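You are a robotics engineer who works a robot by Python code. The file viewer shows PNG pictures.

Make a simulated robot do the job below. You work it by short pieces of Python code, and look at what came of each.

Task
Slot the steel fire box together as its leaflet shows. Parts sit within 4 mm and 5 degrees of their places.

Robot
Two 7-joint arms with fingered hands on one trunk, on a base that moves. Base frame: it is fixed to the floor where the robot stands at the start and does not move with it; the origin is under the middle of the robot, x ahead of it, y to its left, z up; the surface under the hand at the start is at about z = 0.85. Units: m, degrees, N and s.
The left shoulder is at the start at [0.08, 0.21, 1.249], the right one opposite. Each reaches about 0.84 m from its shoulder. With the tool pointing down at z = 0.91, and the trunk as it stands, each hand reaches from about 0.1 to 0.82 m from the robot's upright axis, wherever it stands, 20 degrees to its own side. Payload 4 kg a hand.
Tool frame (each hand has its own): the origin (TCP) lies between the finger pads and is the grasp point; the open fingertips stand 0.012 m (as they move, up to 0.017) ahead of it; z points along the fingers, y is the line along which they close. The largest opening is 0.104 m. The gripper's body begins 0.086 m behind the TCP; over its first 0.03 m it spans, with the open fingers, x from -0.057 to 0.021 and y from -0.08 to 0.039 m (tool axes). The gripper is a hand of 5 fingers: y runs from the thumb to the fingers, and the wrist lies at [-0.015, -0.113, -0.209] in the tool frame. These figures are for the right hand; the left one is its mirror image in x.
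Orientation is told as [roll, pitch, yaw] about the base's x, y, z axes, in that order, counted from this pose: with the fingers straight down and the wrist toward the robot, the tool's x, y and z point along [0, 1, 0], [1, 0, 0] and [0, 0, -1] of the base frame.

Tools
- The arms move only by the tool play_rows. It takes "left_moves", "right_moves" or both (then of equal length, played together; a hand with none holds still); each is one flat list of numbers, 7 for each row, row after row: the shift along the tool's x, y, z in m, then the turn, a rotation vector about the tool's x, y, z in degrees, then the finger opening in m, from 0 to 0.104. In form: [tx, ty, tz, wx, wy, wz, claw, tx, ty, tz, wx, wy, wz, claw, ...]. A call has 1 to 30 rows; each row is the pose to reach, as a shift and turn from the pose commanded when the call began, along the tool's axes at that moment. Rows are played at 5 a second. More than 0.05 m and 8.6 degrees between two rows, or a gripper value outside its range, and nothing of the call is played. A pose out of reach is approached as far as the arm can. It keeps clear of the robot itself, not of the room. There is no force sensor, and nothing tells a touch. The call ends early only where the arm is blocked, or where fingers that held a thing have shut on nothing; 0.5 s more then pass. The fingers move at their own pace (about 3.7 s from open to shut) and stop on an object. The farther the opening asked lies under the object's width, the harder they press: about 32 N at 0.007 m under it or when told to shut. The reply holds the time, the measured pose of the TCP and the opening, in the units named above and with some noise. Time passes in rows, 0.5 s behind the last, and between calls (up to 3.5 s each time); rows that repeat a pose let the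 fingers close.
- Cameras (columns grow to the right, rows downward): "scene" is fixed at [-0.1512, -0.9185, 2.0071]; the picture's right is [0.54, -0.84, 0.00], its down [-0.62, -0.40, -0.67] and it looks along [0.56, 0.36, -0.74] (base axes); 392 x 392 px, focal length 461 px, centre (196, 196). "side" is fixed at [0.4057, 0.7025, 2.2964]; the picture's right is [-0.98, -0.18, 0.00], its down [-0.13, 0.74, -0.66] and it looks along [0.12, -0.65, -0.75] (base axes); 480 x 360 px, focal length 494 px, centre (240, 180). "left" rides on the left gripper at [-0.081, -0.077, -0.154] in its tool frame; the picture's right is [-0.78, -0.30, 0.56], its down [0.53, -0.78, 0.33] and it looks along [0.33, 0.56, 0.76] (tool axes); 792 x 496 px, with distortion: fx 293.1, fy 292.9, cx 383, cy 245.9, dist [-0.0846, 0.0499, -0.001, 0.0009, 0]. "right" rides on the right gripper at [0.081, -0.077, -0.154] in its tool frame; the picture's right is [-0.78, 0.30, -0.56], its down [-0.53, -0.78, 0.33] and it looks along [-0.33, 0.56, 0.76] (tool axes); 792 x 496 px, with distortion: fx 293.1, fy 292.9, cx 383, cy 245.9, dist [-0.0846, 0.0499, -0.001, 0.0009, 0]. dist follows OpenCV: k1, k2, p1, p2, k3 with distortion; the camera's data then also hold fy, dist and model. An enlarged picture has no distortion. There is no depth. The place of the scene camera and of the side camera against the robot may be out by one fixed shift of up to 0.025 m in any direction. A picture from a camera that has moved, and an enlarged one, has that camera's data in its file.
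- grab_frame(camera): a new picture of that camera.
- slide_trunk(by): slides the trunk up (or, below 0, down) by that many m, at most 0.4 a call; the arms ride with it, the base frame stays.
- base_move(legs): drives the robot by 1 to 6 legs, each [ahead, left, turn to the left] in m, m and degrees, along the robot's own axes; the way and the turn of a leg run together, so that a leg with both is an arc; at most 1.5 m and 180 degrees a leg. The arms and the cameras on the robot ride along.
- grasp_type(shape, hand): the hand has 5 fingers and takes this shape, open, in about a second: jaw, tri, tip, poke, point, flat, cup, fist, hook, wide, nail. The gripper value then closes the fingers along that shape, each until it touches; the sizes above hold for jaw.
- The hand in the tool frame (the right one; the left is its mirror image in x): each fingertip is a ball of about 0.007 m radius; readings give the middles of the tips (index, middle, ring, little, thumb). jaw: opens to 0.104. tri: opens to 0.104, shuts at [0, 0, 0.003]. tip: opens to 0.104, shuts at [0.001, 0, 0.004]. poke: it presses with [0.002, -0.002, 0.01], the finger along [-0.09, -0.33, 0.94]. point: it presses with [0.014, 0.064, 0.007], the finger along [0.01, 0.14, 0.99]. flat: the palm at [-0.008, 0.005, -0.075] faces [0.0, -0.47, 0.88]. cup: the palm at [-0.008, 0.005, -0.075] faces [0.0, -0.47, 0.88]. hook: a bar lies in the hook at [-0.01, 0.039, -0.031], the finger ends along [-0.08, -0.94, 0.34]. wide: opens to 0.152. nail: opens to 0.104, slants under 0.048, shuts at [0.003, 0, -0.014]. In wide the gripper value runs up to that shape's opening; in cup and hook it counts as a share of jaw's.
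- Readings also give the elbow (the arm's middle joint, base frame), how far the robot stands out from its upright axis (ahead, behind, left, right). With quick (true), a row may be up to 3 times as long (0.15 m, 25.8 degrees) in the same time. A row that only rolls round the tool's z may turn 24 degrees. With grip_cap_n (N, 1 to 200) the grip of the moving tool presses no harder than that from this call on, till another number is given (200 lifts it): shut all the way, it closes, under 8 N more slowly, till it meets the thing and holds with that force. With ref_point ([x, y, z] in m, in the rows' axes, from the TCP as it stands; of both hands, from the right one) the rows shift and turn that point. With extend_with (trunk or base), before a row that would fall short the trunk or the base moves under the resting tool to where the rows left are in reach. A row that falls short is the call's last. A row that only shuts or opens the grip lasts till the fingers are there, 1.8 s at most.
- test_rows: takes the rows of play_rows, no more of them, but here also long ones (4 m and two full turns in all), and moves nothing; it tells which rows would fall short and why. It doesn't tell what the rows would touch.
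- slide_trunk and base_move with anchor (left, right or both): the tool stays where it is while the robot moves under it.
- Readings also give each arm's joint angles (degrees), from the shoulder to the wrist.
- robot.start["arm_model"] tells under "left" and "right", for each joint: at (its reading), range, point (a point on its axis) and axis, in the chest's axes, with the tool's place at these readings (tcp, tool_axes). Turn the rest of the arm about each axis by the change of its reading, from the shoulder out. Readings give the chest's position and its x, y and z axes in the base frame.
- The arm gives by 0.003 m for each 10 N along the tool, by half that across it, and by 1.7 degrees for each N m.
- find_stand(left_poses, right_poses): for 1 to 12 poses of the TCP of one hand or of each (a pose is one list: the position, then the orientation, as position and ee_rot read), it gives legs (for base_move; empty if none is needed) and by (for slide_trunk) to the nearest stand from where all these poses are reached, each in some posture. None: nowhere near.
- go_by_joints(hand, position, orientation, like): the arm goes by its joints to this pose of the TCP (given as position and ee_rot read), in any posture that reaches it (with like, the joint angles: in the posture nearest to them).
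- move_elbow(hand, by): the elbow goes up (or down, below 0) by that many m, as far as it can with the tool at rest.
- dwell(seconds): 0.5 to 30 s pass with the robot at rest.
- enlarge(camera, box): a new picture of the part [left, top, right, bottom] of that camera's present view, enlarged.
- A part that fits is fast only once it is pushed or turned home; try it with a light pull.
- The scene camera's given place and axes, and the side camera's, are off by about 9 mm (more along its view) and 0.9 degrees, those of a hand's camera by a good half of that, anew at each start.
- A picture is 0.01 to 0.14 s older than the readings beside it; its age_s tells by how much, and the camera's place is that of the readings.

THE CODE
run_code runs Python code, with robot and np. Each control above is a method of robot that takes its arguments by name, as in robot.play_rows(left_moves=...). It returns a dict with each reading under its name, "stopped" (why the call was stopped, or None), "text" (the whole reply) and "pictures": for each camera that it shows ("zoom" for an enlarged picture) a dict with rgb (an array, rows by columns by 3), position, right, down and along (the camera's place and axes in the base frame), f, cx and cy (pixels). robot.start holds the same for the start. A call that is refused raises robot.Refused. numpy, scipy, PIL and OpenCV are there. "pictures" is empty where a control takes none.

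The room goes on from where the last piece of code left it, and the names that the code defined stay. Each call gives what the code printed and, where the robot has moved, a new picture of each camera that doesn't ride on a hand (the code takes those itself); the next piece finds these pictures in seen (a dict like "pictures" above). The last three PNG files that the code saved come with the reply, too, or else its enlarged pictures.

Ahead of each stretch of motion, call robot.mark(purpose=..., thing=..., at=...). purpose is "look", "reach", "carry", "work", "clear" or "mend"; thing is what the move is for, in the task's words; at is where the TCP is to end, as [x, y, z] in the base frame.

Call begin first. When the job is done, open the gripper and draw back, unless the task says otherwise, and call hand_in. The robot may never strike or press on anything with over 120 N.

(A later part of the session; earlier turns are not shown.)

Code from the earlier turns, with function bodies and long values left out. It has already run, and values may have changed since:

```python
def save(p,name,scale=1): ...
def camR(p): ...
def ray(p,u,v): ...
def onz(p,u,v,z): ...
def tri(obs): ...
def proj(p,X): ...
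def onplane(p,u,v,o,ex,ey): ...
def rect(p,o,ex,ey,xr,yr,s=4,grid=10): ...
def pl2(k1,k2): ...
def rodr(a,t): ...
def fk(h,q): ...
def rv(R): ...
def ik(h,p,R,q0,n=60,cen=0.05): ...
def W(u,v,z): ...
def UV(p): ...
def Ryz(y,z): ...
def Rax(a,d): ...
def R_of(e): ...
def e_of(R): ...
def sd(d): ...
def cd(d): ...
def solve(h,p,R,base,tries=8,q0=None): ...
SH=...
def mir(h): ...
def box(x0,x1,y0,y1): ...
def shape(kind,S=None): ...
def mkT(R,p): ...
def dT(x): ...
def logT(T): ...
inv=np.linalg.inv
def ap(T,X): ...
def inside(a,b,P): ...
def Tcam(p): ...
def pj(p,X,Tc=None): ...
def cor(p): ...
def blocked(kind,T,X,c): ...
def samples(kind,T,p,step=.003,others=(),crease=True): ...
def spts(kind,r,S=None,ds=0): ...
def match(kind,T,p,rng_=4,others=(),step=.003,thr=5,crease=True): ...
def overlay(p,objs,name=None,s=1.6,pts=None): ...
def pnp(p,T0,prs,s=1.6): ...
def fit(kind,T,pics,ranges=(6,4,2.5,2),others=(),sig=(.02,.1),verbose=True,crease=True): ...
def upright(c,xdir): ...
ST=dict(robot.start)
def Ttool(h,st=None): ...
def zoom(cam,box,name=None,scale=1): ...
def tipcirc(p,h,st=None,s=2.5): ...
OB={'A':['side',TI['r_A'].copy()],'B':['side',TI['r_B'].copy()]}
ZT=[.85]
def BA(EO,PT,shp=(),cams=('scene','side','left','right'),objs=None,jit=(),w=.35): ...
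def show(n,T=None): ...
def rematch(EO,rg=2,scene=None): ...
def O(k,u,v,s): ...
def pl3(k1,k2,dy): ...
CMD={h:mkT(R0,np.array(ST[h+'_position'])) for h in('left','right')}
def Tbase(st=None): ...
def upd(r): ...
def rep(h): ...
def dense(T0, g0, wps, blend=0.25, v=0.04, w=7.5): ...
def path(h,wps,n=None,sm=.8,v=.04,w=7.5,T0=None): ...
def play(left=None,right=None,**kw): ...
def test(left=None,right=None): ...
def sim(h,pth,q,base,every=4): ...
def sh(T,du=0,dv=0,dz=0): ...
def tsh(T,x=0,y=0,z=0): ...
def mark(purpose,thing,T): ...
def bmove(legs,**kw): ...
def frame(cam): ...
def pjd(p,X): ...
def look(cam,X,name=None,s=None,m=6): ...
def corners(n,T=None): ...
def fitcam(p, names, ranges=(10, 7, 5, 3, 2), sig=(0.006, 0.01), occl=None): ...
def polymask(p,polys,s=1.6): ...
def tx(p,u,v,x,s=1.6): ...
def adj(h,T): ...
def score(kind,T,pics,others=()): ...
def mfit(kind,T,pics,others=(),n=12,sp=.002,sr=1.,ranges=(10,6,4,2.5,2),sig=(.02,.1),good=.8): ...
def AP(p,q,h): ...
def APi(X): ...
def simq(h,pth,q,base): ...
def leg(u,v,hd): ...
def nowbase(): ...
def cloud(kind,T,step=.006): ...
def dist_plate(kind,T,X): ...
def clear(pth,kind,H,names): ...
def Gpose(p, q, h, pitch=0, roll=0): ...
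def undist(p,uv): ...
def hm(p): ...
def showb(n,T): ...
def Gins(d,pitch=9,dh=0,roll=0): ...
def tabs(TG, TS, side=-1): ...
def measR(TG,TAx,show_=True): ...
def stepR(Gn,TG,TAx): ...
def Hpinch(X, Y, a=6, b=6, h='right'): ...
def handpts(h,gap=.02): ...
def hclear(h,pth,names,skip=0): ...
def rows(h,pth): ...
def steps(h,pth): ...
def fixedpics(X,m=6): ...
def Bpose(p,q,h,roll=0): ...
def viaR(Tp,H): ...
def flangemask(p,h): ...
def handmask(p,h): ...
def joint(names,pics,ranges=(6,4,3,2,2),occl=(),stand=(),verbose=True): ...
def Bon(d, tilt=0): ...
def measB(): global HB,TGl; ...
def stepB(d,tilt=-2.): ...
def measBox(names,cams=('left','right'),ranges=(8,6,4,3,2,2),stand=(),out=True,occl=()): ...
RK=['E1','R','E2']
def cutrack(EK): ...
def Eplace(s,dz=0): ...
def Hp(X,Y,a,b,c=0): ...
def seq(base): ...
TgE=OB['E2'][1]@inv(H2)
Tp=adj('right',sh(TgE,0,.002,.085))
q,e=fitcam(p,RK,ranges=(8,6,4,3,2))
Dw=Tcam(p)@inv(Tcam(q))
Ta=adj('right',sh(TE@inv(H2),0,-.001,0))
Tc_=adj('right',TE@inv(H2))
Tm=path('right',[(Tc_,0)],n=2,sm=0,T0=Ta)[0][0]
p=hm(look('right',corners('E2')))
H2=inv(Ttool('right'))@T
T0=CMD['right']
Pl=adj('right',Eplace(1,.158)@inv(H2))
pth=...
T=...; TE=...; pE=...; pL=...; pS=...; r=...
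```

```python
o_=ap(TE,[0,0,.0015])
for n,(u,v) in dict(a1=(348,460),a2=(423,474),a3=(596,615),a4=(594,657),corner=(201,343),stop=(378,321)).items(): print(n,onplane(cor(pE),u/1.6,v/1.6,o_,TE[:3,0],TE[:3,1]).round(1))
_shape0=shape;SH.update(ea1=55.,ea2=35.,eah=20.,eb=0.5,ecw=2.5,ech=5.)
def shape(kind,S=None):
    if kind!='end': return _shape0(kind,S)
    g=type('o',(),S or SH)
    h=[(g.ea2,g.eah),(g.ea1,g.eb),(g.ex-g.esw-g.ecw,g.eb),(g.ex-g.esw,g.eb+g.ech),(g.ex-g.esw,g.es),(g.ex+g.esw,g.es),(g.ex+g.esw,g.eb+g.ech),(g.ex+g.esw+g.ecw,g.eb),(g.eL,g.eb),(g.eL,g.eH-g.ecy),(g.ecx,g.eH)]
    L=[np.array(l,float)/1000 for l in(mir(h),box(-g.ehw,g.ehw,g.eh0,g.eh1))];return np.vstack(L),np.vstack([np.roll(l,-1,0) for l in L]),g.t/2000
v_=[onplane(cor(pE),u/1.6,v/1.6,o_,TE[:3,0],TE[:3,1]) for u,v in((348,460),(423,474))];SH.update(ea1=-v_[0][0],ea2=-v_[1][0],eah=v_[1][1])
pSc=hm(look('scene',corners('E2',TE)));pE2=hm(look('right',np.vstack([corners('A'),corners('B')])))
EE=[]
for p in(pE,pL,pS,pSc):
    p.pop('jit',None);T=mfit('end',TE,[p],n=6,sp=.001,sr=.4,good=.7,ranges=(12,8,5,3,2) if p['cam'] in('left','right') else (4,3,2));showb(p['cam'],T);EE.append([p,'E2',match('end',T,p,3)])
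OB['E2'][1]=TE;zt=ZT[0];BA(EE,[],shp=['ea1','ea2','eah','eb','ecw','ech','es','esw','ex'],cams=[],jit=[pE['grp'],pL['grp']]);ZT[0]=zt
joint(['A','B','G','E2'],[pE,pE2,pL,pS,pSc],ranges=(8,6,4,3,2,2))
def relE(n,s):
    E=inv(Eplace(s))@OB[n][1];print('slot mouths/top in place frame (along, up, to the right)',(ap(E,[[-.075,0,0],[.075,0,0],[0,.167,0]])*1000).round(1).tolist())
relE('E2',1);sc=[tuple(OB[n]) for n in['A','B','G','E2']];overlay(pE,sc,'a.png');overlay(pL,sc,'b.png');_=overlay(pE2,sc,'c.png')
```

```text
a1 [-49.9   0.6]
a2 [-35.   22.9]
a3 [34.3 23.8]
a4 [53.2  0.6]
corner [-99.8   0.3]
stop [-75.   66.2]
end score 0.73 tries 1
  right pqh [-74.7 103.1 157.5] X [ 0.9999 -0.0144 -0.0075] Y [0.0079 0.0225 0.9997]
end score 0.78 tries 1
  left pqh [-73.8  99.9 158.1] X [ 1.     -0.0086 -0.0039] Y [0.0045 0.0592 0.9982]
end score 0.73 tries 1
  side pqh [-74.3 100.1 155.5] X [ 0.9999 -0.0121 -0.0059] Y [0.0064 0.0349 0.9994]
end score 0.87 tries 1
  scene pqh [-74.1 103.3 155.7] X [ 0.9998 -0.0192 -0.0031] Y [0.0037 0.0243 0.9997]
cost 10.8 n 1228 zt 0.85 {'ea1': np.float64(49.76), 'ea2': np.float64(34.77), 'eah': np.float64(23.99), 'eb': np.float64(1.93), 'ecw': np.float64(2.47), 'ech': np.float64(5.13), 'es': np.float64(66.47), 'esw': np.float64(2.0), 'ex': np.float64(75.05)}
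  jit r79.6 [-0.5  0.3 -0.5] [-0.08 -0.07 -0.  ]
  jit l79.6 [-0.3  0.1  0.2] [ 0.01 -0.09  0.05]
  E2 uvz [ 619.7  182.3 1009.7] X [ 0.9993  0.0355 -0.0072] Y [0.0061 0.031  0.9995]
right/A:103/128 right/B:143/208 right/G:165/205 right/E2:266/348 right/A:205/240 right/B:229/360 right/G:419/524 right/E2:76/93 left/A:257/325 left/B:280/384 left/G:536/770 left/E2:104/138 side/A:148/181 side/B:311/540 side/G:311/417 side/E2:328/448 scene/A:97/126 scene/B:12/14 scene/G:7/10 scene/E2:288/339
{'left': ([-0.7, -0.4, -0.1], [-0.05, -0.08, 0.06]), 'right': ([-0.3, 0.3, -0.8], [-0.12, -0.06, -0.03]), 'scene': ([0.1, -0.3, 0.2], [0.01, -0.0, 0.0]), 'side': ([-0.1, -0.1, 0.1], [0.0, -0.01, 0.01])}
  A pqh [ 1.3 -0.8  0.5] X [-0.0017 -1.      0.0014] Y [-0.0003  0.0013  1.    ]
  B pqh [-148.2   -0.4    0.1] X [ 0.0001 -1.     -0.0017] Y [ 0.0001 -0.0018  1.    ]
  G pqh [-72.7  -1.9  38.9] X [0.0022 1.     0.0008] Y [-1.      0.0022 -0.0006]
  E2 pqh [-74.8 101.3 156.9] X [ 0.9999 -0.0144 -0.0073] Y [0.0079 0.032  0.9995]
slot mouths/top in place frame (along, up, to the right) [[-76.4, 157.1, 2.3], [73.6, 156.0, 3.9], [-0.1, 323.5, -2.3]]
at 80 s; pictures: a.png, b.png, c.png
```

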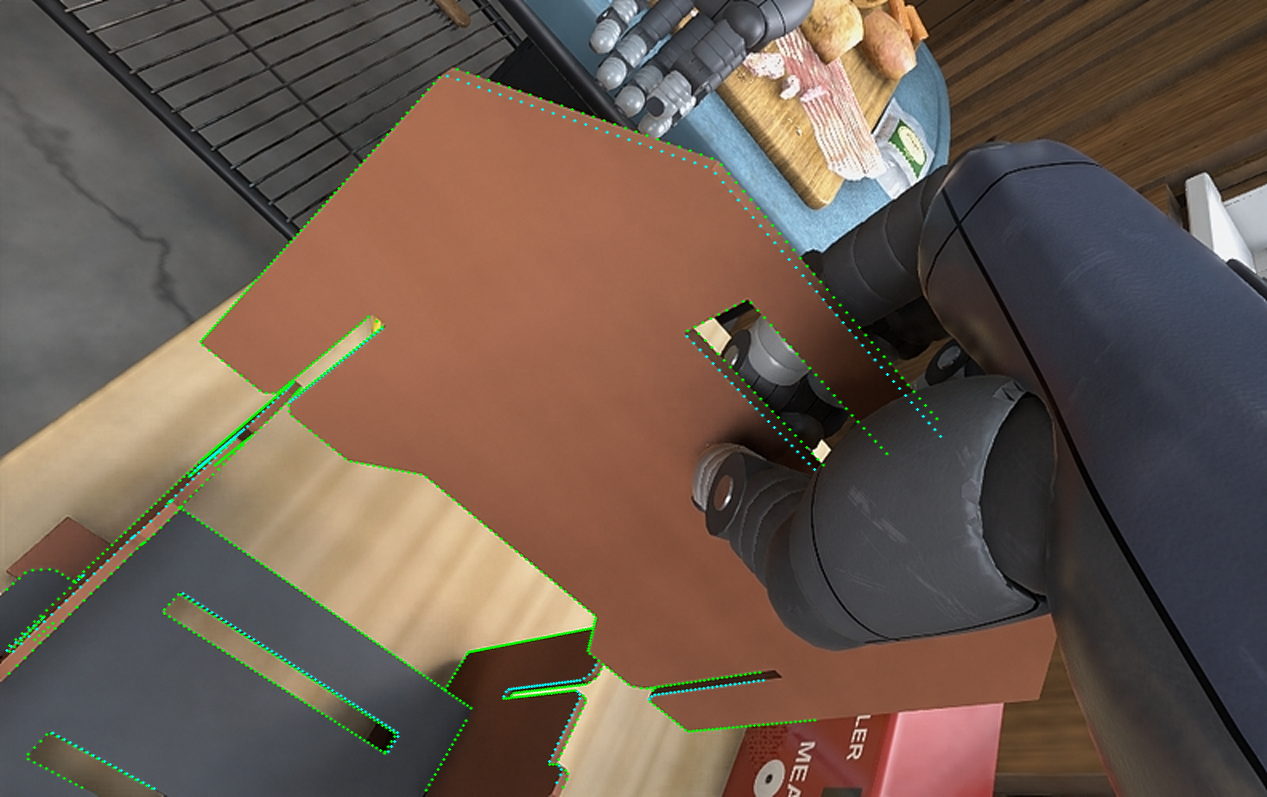

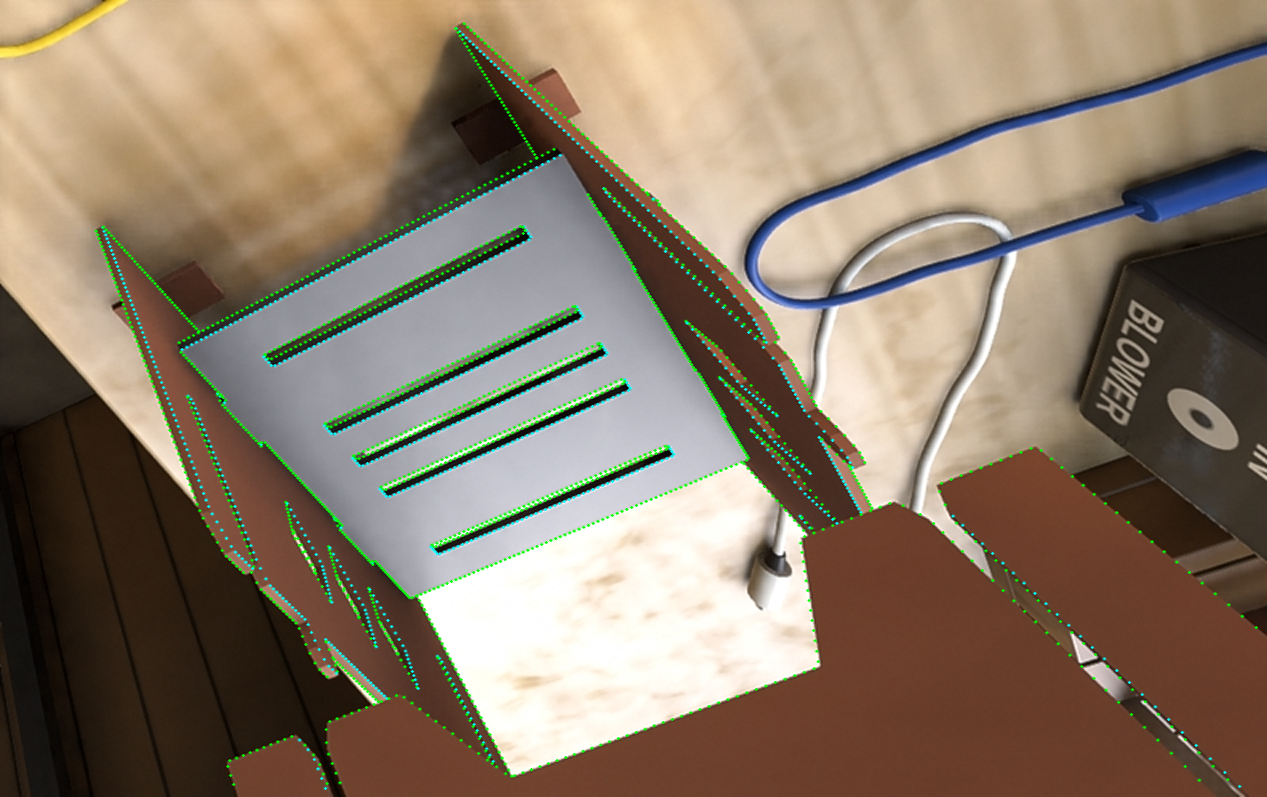

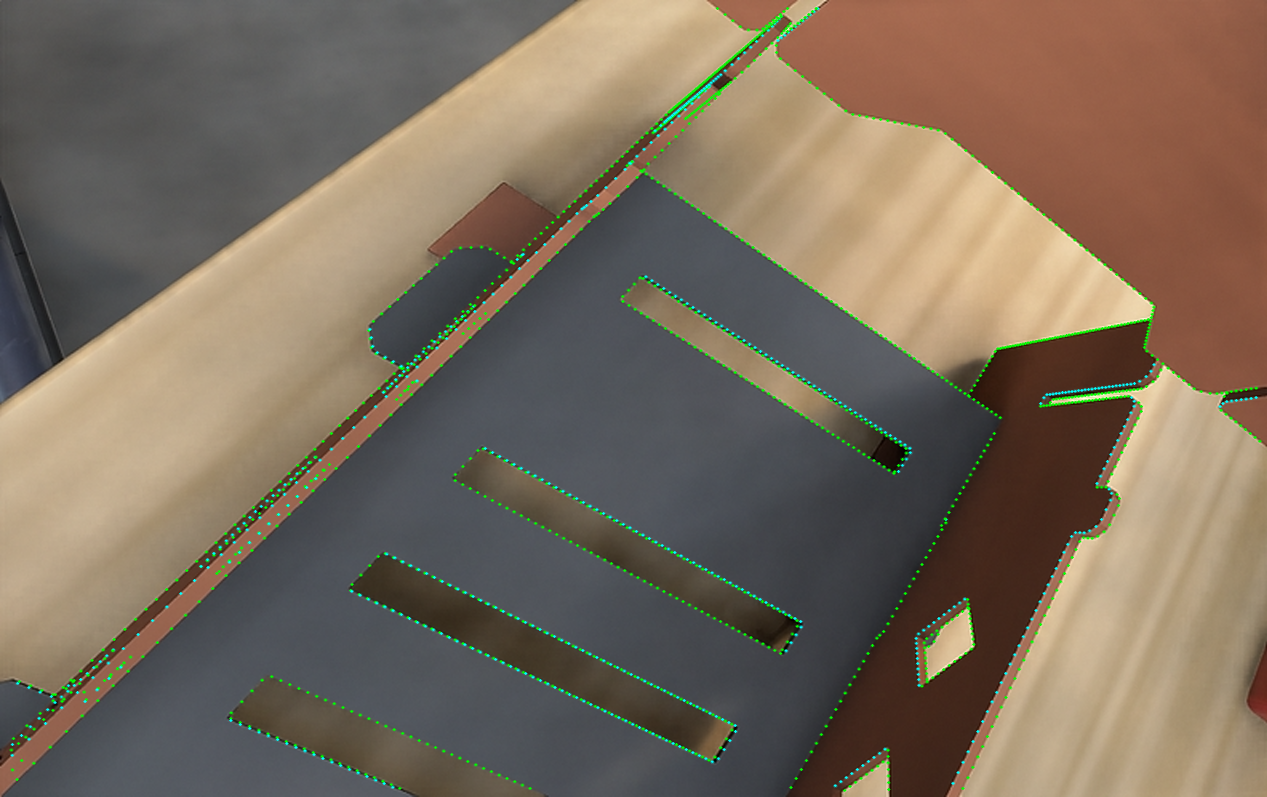

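```python
SH.update(ea1=50.,ea2=35.,eah=24.,eb=2.,ecw=2.5,ech=5.,es=66.5,esw=2.,ex=75.)
HE=inv(Ttool('right'))@OB['E2'][1]
def stepE(n,s,dz): return Eplace(s,dz)@inv(OB[n][1])@CMD['right']
def measE(n,s,extra=()):
    global HE
    T=Ttool('right')@HE;oth=[tuple(OB[k]) for k in['A','B','G']+list(extra)]
    pE=hm(look('right',corners(n,T),m=12));T=mfit('end',T,[pE],others=oth,n=8,sp=.001,sr=1,good=.75,ranges=(16,10,6,4,2.5,2));OB[n][1]=T
    X=np.vstack([corners(k) for k in[n,'A','B']]);ps=[pE,hm(look('right',np.vstack([corners('A'),corners('B')]))),hm(look('left',X))]+fixedpics(X)
    names=['A','B','G',n]+list(extra);joint(names,ps,ranges=(8,6,4,3,2,2));relE(n,s)
    H=inv(Ttool('right'))@OB[n][1];print('in-hand change',np.degrees(logT(inv(HE)@H)[3:]).round(2),((ap(H,[0,.12,0])-ap(HE,[0,.12,0]))*1000).round(1));HE=H
    print('B in A',(ap(inv(OB['A'][1])@OB['B'][1],[[-.105,.0,0],[.105,.0,0],[-.105,.122,0],[.105,.122,0]])*1000).round(1).tolist())
    sc=[tuple(OB[k]) for k in names];overlay(ps[0],sc,'a.png');overlay(ps[2],sc,'b.png');overlay(ps[4],sc,'c.png',2.5)
T1=stepE('E2',1,.124);mark('carry','end plate',T1)
r=play(right=path('right',[(T1,0.)],v=.012));measE('E2',1)
```

```text
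right t 81.3 uvz [ 619.7  182.6 1097.5] err mm [-3.   0.8  2.5] deg(uvz) [-0.37  0.06 -0.38] gap 0.0038 q [9.5, 90.3, -83.1, 91.8, 82.6, -49.3, -2.6]
end score 0.77 tries 1
right/A:87/105 right/B:97/153 right/G:141/160 right/E2:274/359 right/A:178/202 right/B:195/303 right/G:326/425 right/E2:125/147 left/A:166/201 left/B:171/215 left/G:487/739 left/E2:142/202 scene/A:187/501 scene/B:21/563 scene/G:28/663 scene/E2:261/337 side/A:132/167 side/B:297/528 side/G:326/432 side/E2:323/447
{'left': ([-0.8, -0.5, 0.2], [-0.03, -0.09, 0.04]), 'right': ([0.1, 0.3, -0.9], [-0.09, -0.01, -0.01]), 'scene': ([0.1, -0.2, 0.1], [0.01, 0.0, -0.0]), 'side': ([-0.2, 0.1, 0.2], [-0.0, -0.01, 0.01])}
  A pqh [ 1.3 -0.6  0.2] X [-0.0016 -1.      0.001 ] Y [-0.0001  0.001   1.    ]
  B pqh [-148.2   -0.2   -0.2] X [ 0.0003 -1.     -0.002 ] Y [ 0.0003 -0.0021  1.    ]
  G pqh [-72.7  -1.7  38.6] X [0.0022 1.     0.001 ] Y [-1.      0.0022 -0.0001]
  E2 pqh [-73.5 103.8 123.9] X [1.     0.0004 0.0001] Y [0.     0.0025 1.    ]
slot mouths/top in place frame (along, up, to the right) [[-75.1, 123.8, 1.0], [74.9, 123.8, 0.5], [-0.1, 290.8, 0.3]]
in-hand change [-0.1   0.56  0.06] [ 1.6 -0.8  0.4]
B in A [[-105.1, -0.1, 149.7], [104.9, -0.7, 149.3], [-104.8, 121.9, 149.6], [105.2, 121.3, 149.2]]
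at 81 s; pictures: scene, side, a.png, b.png, c.png
```

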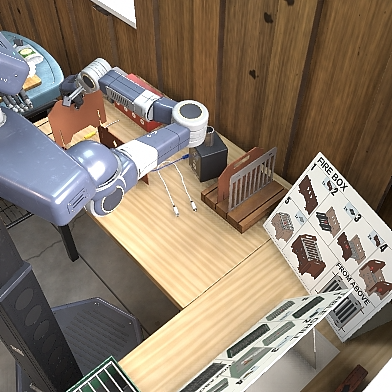

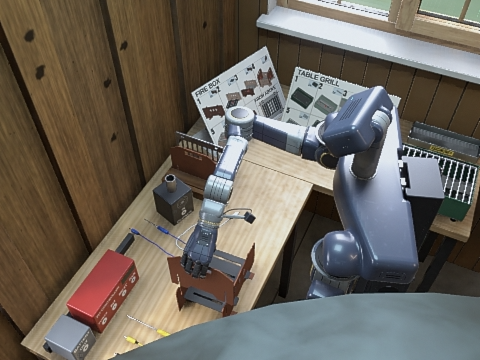

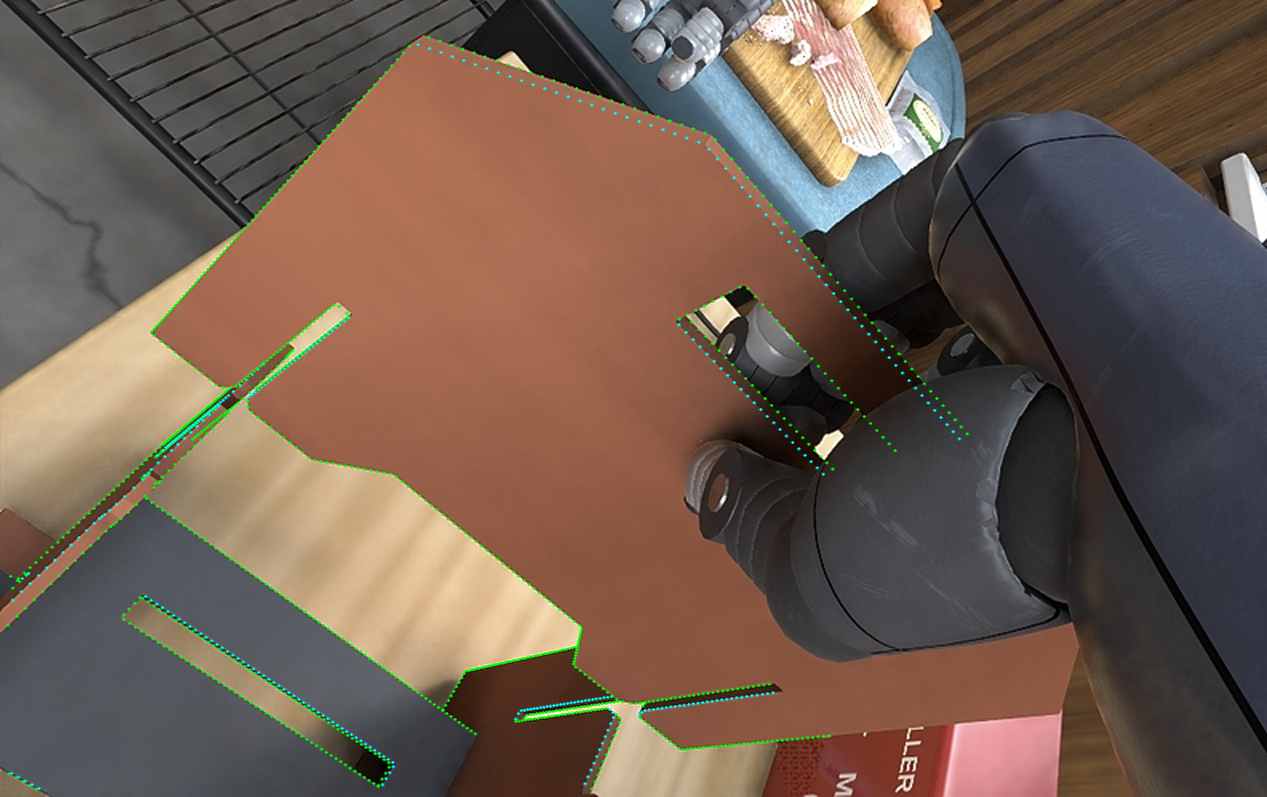

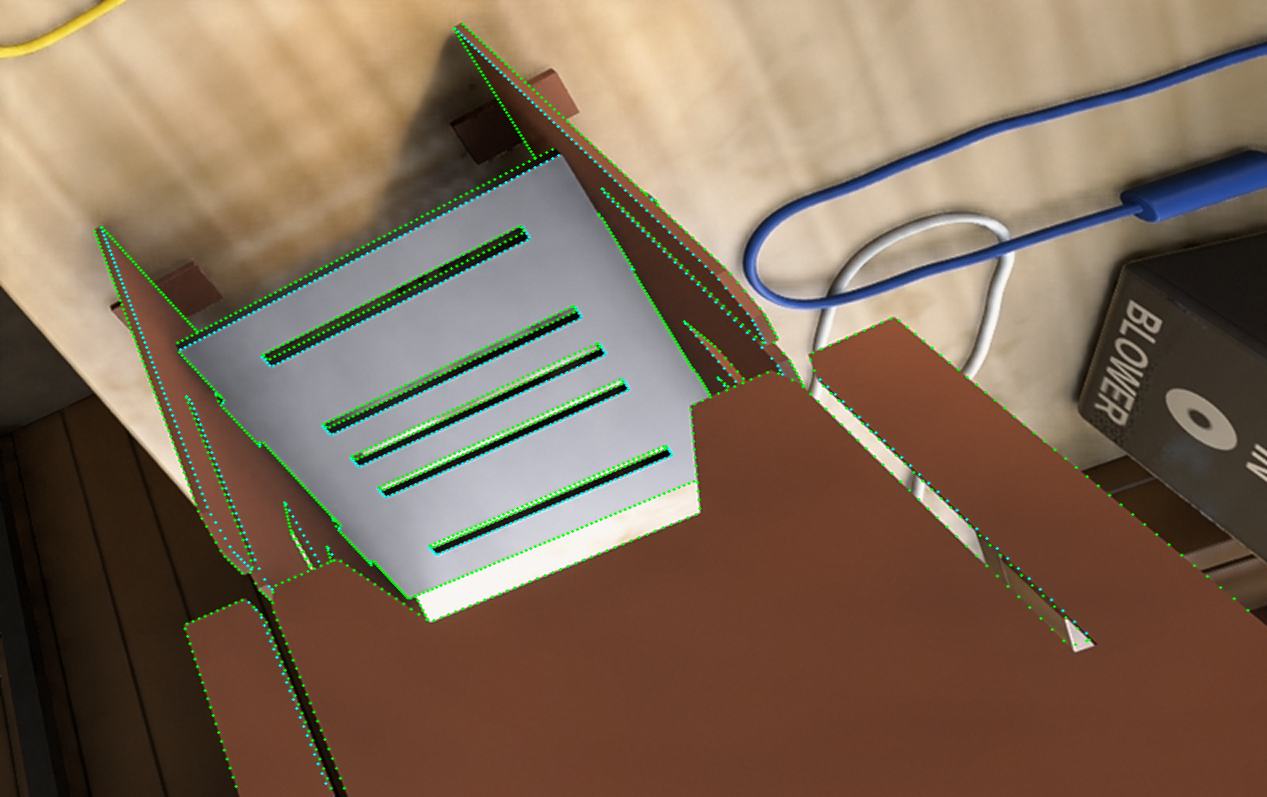

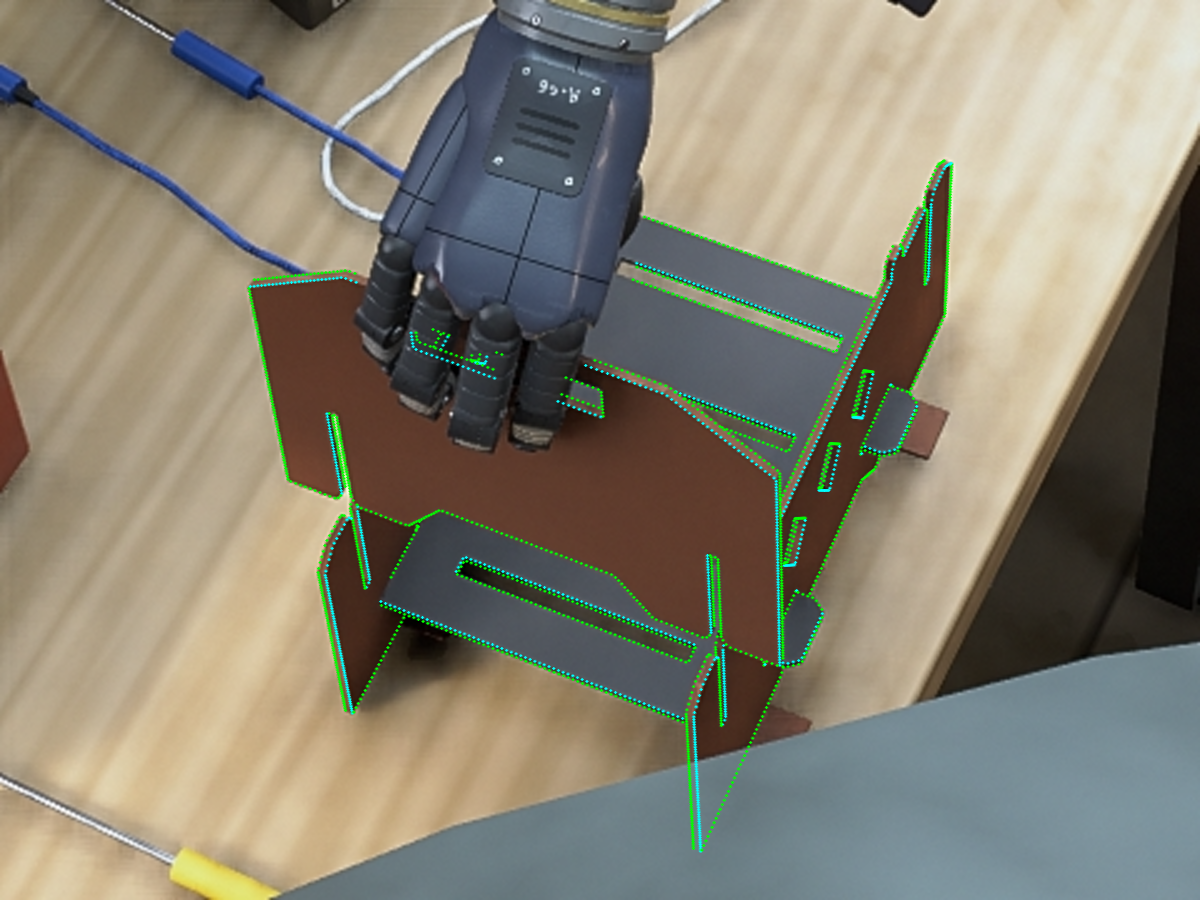

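```python
T1=stepE('E2',1,.046);mark('work','end plate',stepE('E2',1,-.002))
r=play(right=path('right',[(stepE('E2',1,.112),0.,.5),(T1,0.)],v=.01));measE('E2',1)
```

```text
right t 83.9 uvz [ 620.   183.7 1018.3] err mm [-2.8  1.4  1.2] deg(uvz) [-0.3   0.   -0.13] gap 0.0038 q [10.0, 82.1, -91.2, 91.6, 73.4, -41.3, -1.9]
end score 0.75 tries 8
right/A:29/36 right/B:82/143 right/G:155/174 right/E2:217/274 right/A:112/126 right/B:155/237 right/G:286/365 right/E2:166/191 left/A:105/135 left/B:108/134 left/G:138/182 left/E2:179/260 scene/A:184/455 scene/B:18/517 scene/G:32/663 scene/E2:66/224 side/A:96/119 side/B:298/503 side/G:299/368 side/E2:226/352
{'left': ([-0.8, -0.3, -0.0], [0.02, -0.11, 0.02]), 'right': ([-0.1, 0.5, -0.8], [-0.13, -0.05, -0.02]), 'scene': ([0.1, -0.2, 0.1], [0.01, 0.0, 0.0]), 'side': ([-0.2, 0.0, 0.1], [-0.0, -0.01, 0.0])}
  A pqh [ 1.3 -0.4 -0. ] X [-0.0015 -1.      0.0003] Y [-0.0002  0.0002  1.    ]
  B pqh [-148.1   -0.1    0.1] X [ 0.0006 -1.      0.0001] Y [-0.0002  0.0001  1.    ]
  G pqh [-72.7  -1.7  38.5] X [ 0.0018  1.     -0.0013] Y [-1.      0.0018 -0.    ]
  E2 pqh [-73.7 105.8  45.9] X [ 0.9999  0.0034 -0.0113] Y [ 0.0115 -0.0156  0.9998]
slot mouths/top in place frame (along, up, to the right) [[-75.4, 46.8, -0.6], [74.6, 45.1, -1.5], [1.5, 212.9, 1.5]]
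in-hand change [ 0.83  0.08 -0.72] [-0.7 -1.2 -1.3]
B in A [[-105.1, 0.2, 149.7], [104.9, 0.1, 149.2], [-105.1, 122.2, 149.7], [104.9, 122.1, 149.2]]
at 84 s; pictures: scene, side, a.png, b.png, c.png
```

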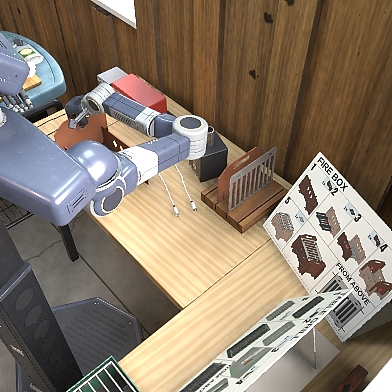

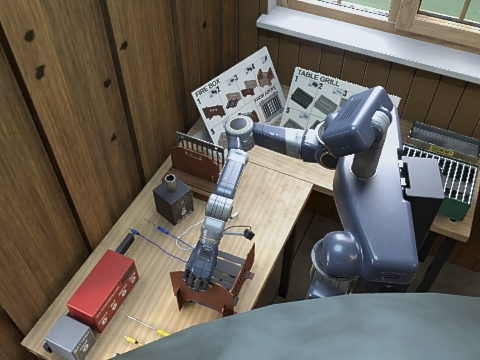

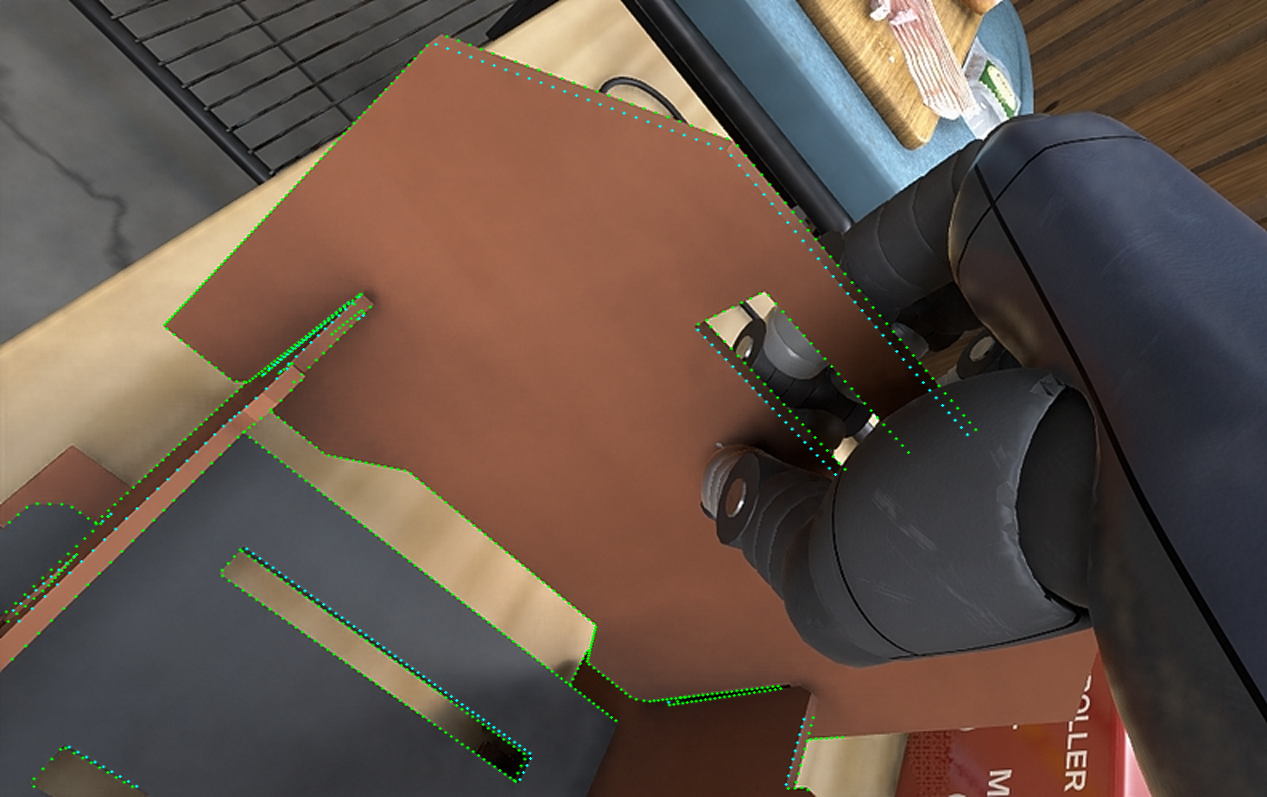

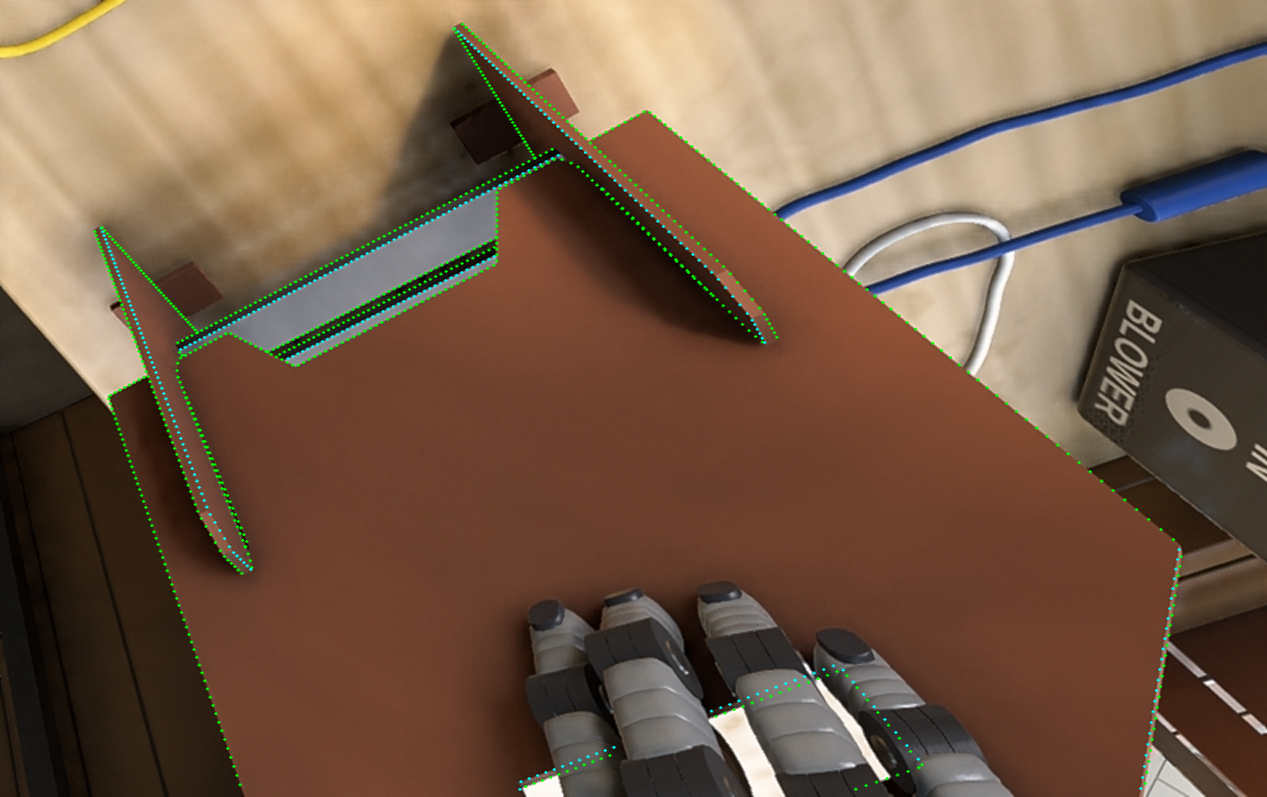

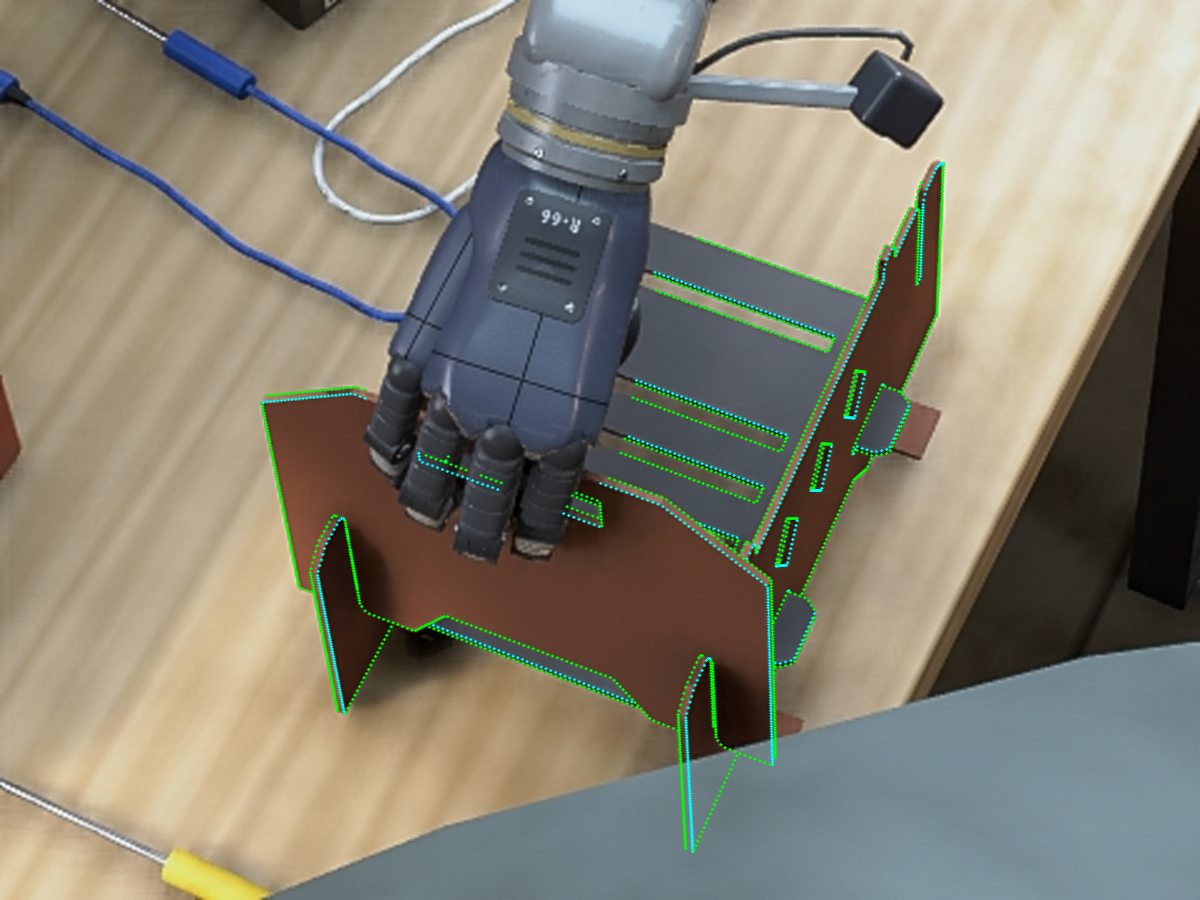

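```python
T1=stepE('E2',1,-.003);mark('work','end plate',T1)
r=play(right=path('right',[(stepE('E2',1,.036),0.),(T1,0.)],v=.009));measE('E2',1)
```

```text
right t 86.0 uvz [618.1 183.1 970.2] err mm [-3.6  0.1  1.9] deg(uvz) [-0.08 -0.06 -0.02] gap 0.0038 q [9.2, 76.9, -95.7, 89.3, 67.2, -37.3, -1.1]
end score 0.76 tries 1
right/A:3/8 right/B:90/124 right/G:161/183 right/E2:157/208 right/A:75/91 right/B:141/191 right/G:268/358 right/E2:138/169 left/A:187/245 left/B:135/175 left/G:7/47 left/E2:230/388 scene/A:132/381 scene/B:15/499 scene/G:32/663 scene/E2:25/165 side/A:127/172 side/B:250/437 side/G:227/276 side/E2:200/350
{'left': ([-1.2, -0.4, 0.1], [-0.01, -0.09, 0.04]), 'right': ([0.3, 1.1, -0.8], [-0.07, 0.01, 0.0]), 'scene': ([-0.1, -0.1, 0.0], [0.0, -0.0, -0.0]), 'side': ([-0.1, 0.1, -0.0], [-0.01, -0.0, 0.01])}
  A pqh [ 1.  -0.2 -0. ] X [-0.0015 -1.     -0.0011] Y [-0.0002 -0.0012  1.    ]
  B pqh [-148.5    0.2   -0.2] X [ 0.0006 -1.     -0.0024] Y [ 0.0005 -0.0024  1.    ]
  G pqh [-73.   -1.7  38.6] X [ 0.0018  1.     -0.0009] Y [-1.      0.0018  0.0007]
  E2 pqh [-73.6 104.7  -3.1] X [1.     0.004  0.0011] Y [-0.0009  0.0006  1.    ]
slot mouths/top in place frame (along, up, to the right) [[-74.9, -3.3, 0.8], [75.1, -3.1, -0.2], [-0.1, 163.8, 0.2]]
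in-hand change [-0.25  0.24 -0.01] [-0.5  1.   1.3]
B in A [[-105.2, -0.0, 149.7], [104.8, -0.3, 149.3], [-105.1, 122.0, 149.6], [104.9, 121.7, 149.2]]
at 86 s; pictures: scene, side, a.png, b.png, c.png
```

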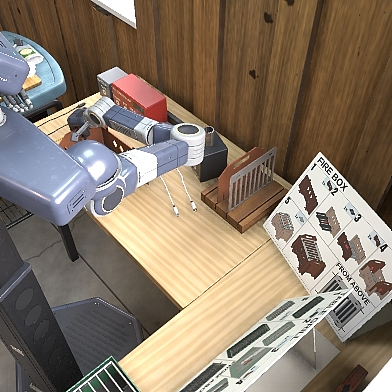

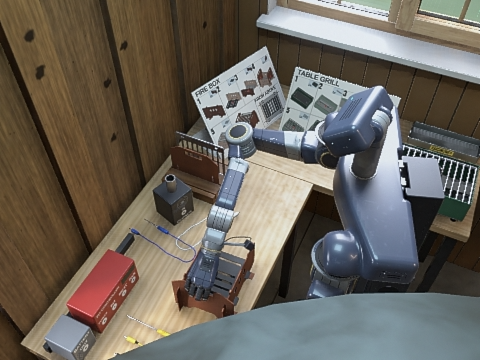

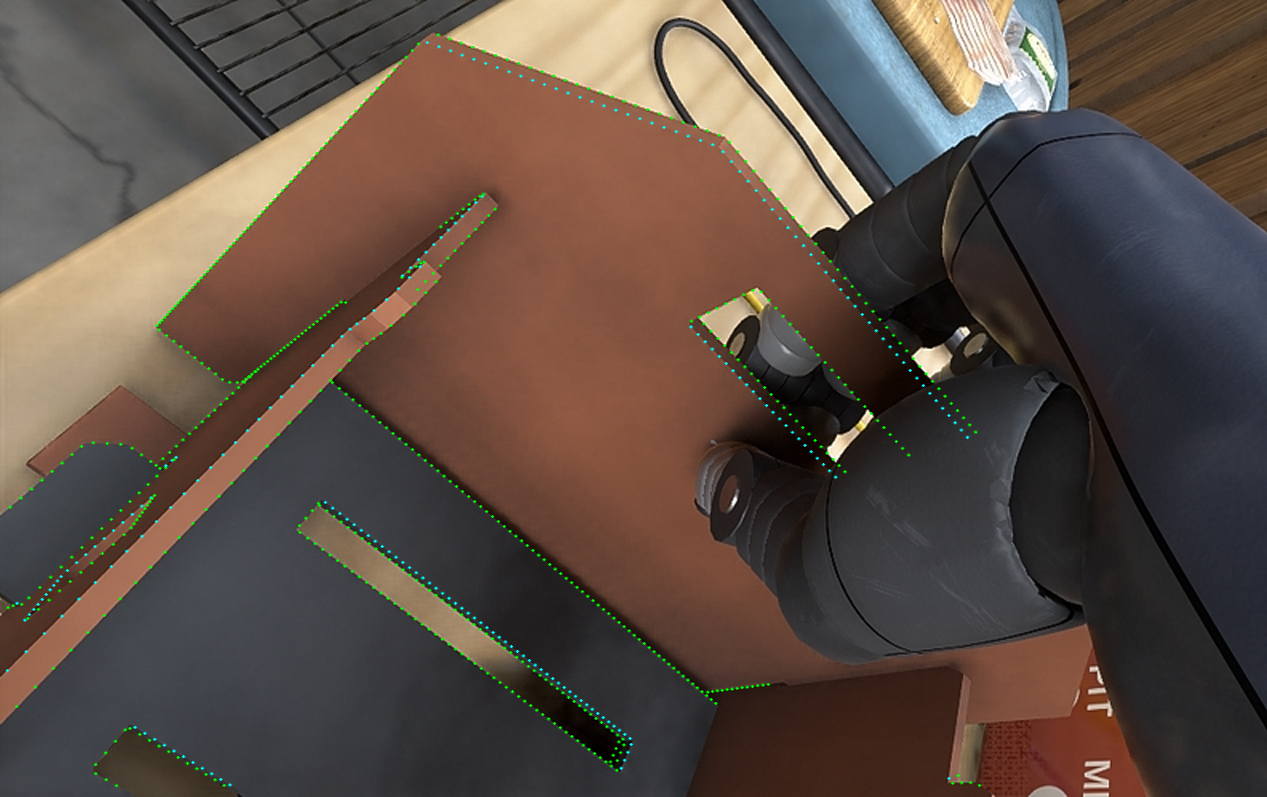

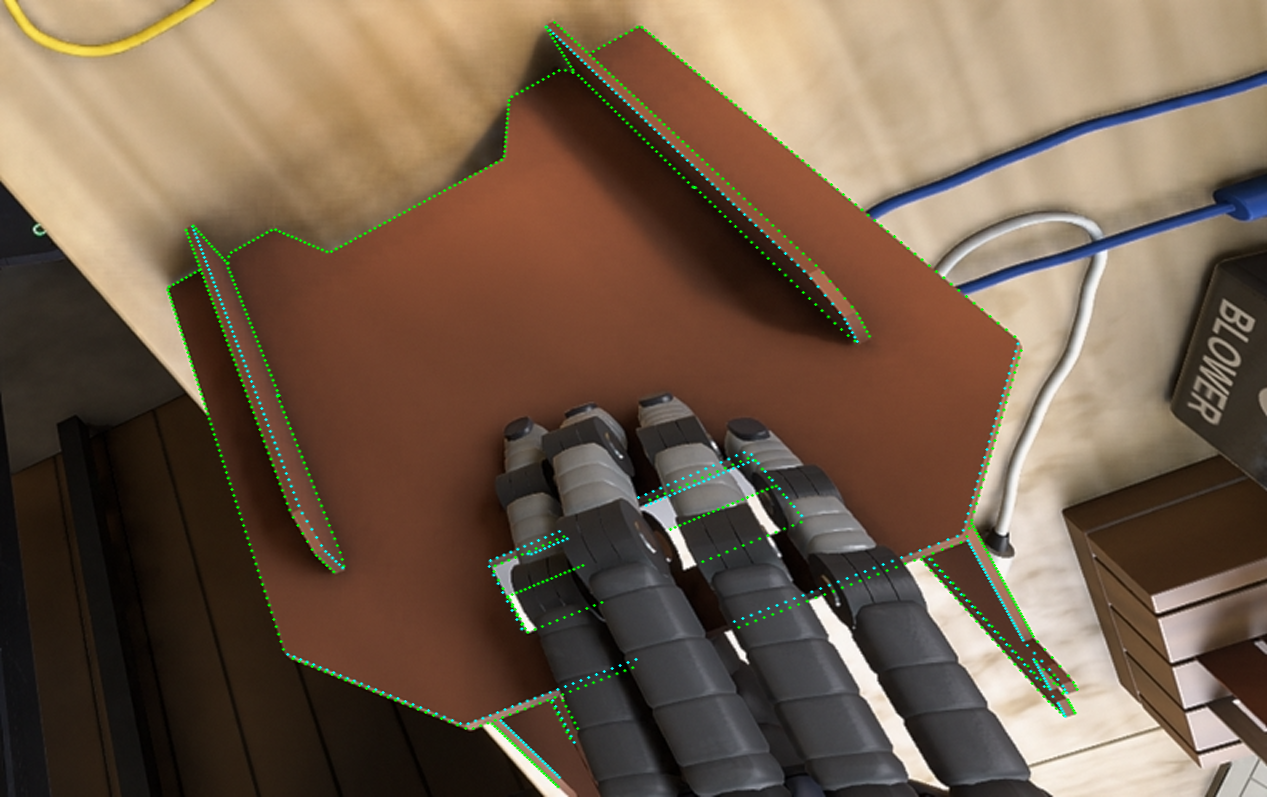

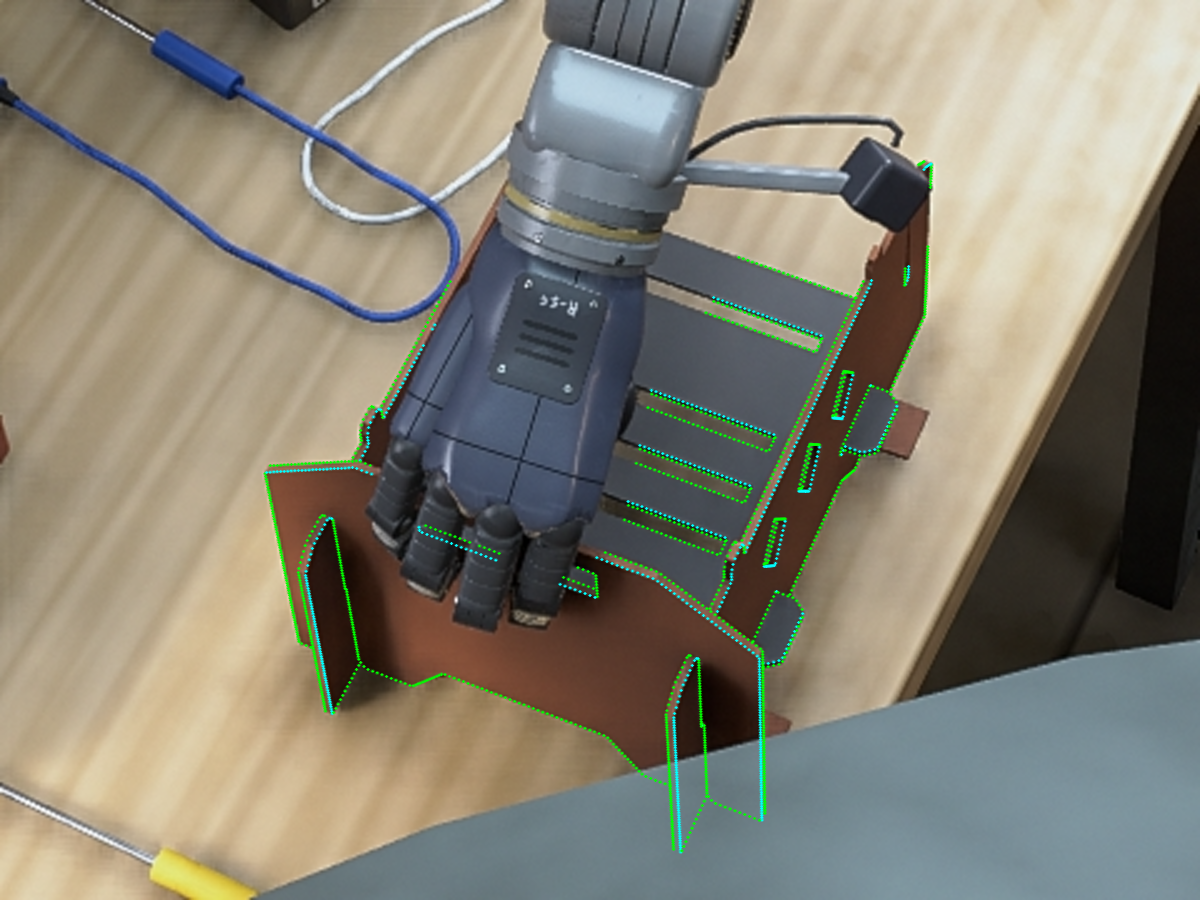

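```python
RK=['E1','R']
H1a=Hp(-.003,.12,-5,6,7);TgE=Dw@OB['E1'][1]@inv(H1a);Tp=adj('right',sh(TgE,0,.003,.085));T0=CMD['right']
pth=path('right',[(sh(T0,0,0,.07),.02,.6),(sh(T0,.07,-.1,.12),.02),(sh(Tp,-.04,.07,.035),.02),(Tp,.016)])
pth=[(T0,.02)]+[(T,.02 if i<9 else .016) for i,(T,g) in enumerate(pth)]
hclear('right',pth,['E2','A','B']+RK,1);hclear('right',[(sh(inv(Dw)@TgE,0,.028*d,d),.016) for d in np.linspace(0,.08,9)],RK)
print('chimney',min(np.linalg.norm(ap(T,handpts('right')[:,:3])-W(.907,-.124,1.035),axis=1).min() for T,g in pth));r=test(right=pth)
if 'every row' in r['text']:
    mark('clear','end plate',pth[6][0]);r=play(right=pth[:1])
    mark('reach','end plate',TgE);r=play(right=pth[1:])
    p=hm(look('right',np.vstack([corners('E1'),corners('R')])));q,e=fitcam(p,RK,ranges=(12,8,6,4,3,2))
    Dw=Tcam(p)@inv(Tcam(q));print('rack as the hand sees it',UV((Dw@TgE)[:3,3]-TgE[:3,3])*1000)
    ps=measBox(['A','B','G','E2'],cams=('left',),ranges=(4,3,2));_=overlay(q,[tuple(OB[n]) for n in RK],'c.png')
```

```text
hand clear right {'E2': (np.float64(4.0), 4, 0), 'A': (np.float64(34.3), 1, 3), 'B': (np.float64(52.0), 1, 8), 'E1': (np.float64(26.0), 20, 0), 'R': (np.float64(32.2), 20, 4), 'table': np.float64(101.5)}
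hand clear right {'E1': (np.float64(4.4), 5, 0), 'R': (np.float64(5.1), 0, 6), 'table': np.float64(113.7)}
chimney 0.07828062697062417
test 21 rows: every row is in reach
right fingertips at the last pose, as now bent (base frame): [[0.793, -0.493, 1.061], [0.809, -0.496, 1.064], [0.826, -0.501, 1.069], [0.839, -0.499, 1.082], [0.796, -0.505, 1.065]]
right t 87.2 uvz [619.6 183.1 972.1] err mm [-2.2  0.1  3.8] deg(uvz) [ 0.02 -0.04  0.08] gap 0.0195 q [9.2, 76.9, -95.6, 89.2, 67.4, -37.3, -1.4]
right t 92.4 uvz [ 901.2 -274.3 1065.6] err mm [-3.   0.1  3.1] deg(uvz) [0.09 0.09 0.09] gap 0.0161 q [56.6, 87.1, -76.0, 60.2, 107.8, -86.4, -75.3]
['E1', 'R'] [(266, 361), (1183, 1288)] 0.15 [ 0.3  0.9 -0.3] [-0.05 -0.04 -0.02]
rack as the hand sees it [-0.6303  0.9474 -0.1878]
scene/A:314/451 scene/B:28/500 scene/G:40/663 scene/E2:56/365 side/A:343/458 side/B:311/520 side/G:474/552 side/E2:313/456 left/A:167/231 left/B:156/200 left/G:86/116 left/E2:358/425
{'left': ([-0.6, -0.0, -0.5], [-0.03, -0.05, -0.01]), 'scene': ([0.4, 0.4, 0.2], [-0.02, 0.02, -0.01]), 'side': ([-0.0, -0.1, 0.1], [0.01, 0.0, 0.01])}
  A pqh [ 1.2 -1.6 -0.7] X [-0.0019 -1.     -0.0008] Y [ 0.0002 -0.0008  1.    ]
  B pqh [-148.4   -0.7   -0.2] X [ 0.0002 -1.     -0.0017] Y [-0.0005 -0.0018  1.    ]
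  G pqh [-73.1  -2.4  38.6] X [ 0.0011  1.     -0.0004] Y [-1.      0.0011 -0.0015]
  E2 pqh [-73.7 104.3  -4.6] X [1.     0.0026 0.0005] Y [-0.0003 -0.0003  1.    ]
B in A [[-105.7, 0.6, 149.9], [104.3, 0.4, 149.4], [-105.5, 122.6, 150.0], [104.5, 122.4, 149.5]]
at 92 s; pictures: scene, side, a.png, b.png, c.png
```

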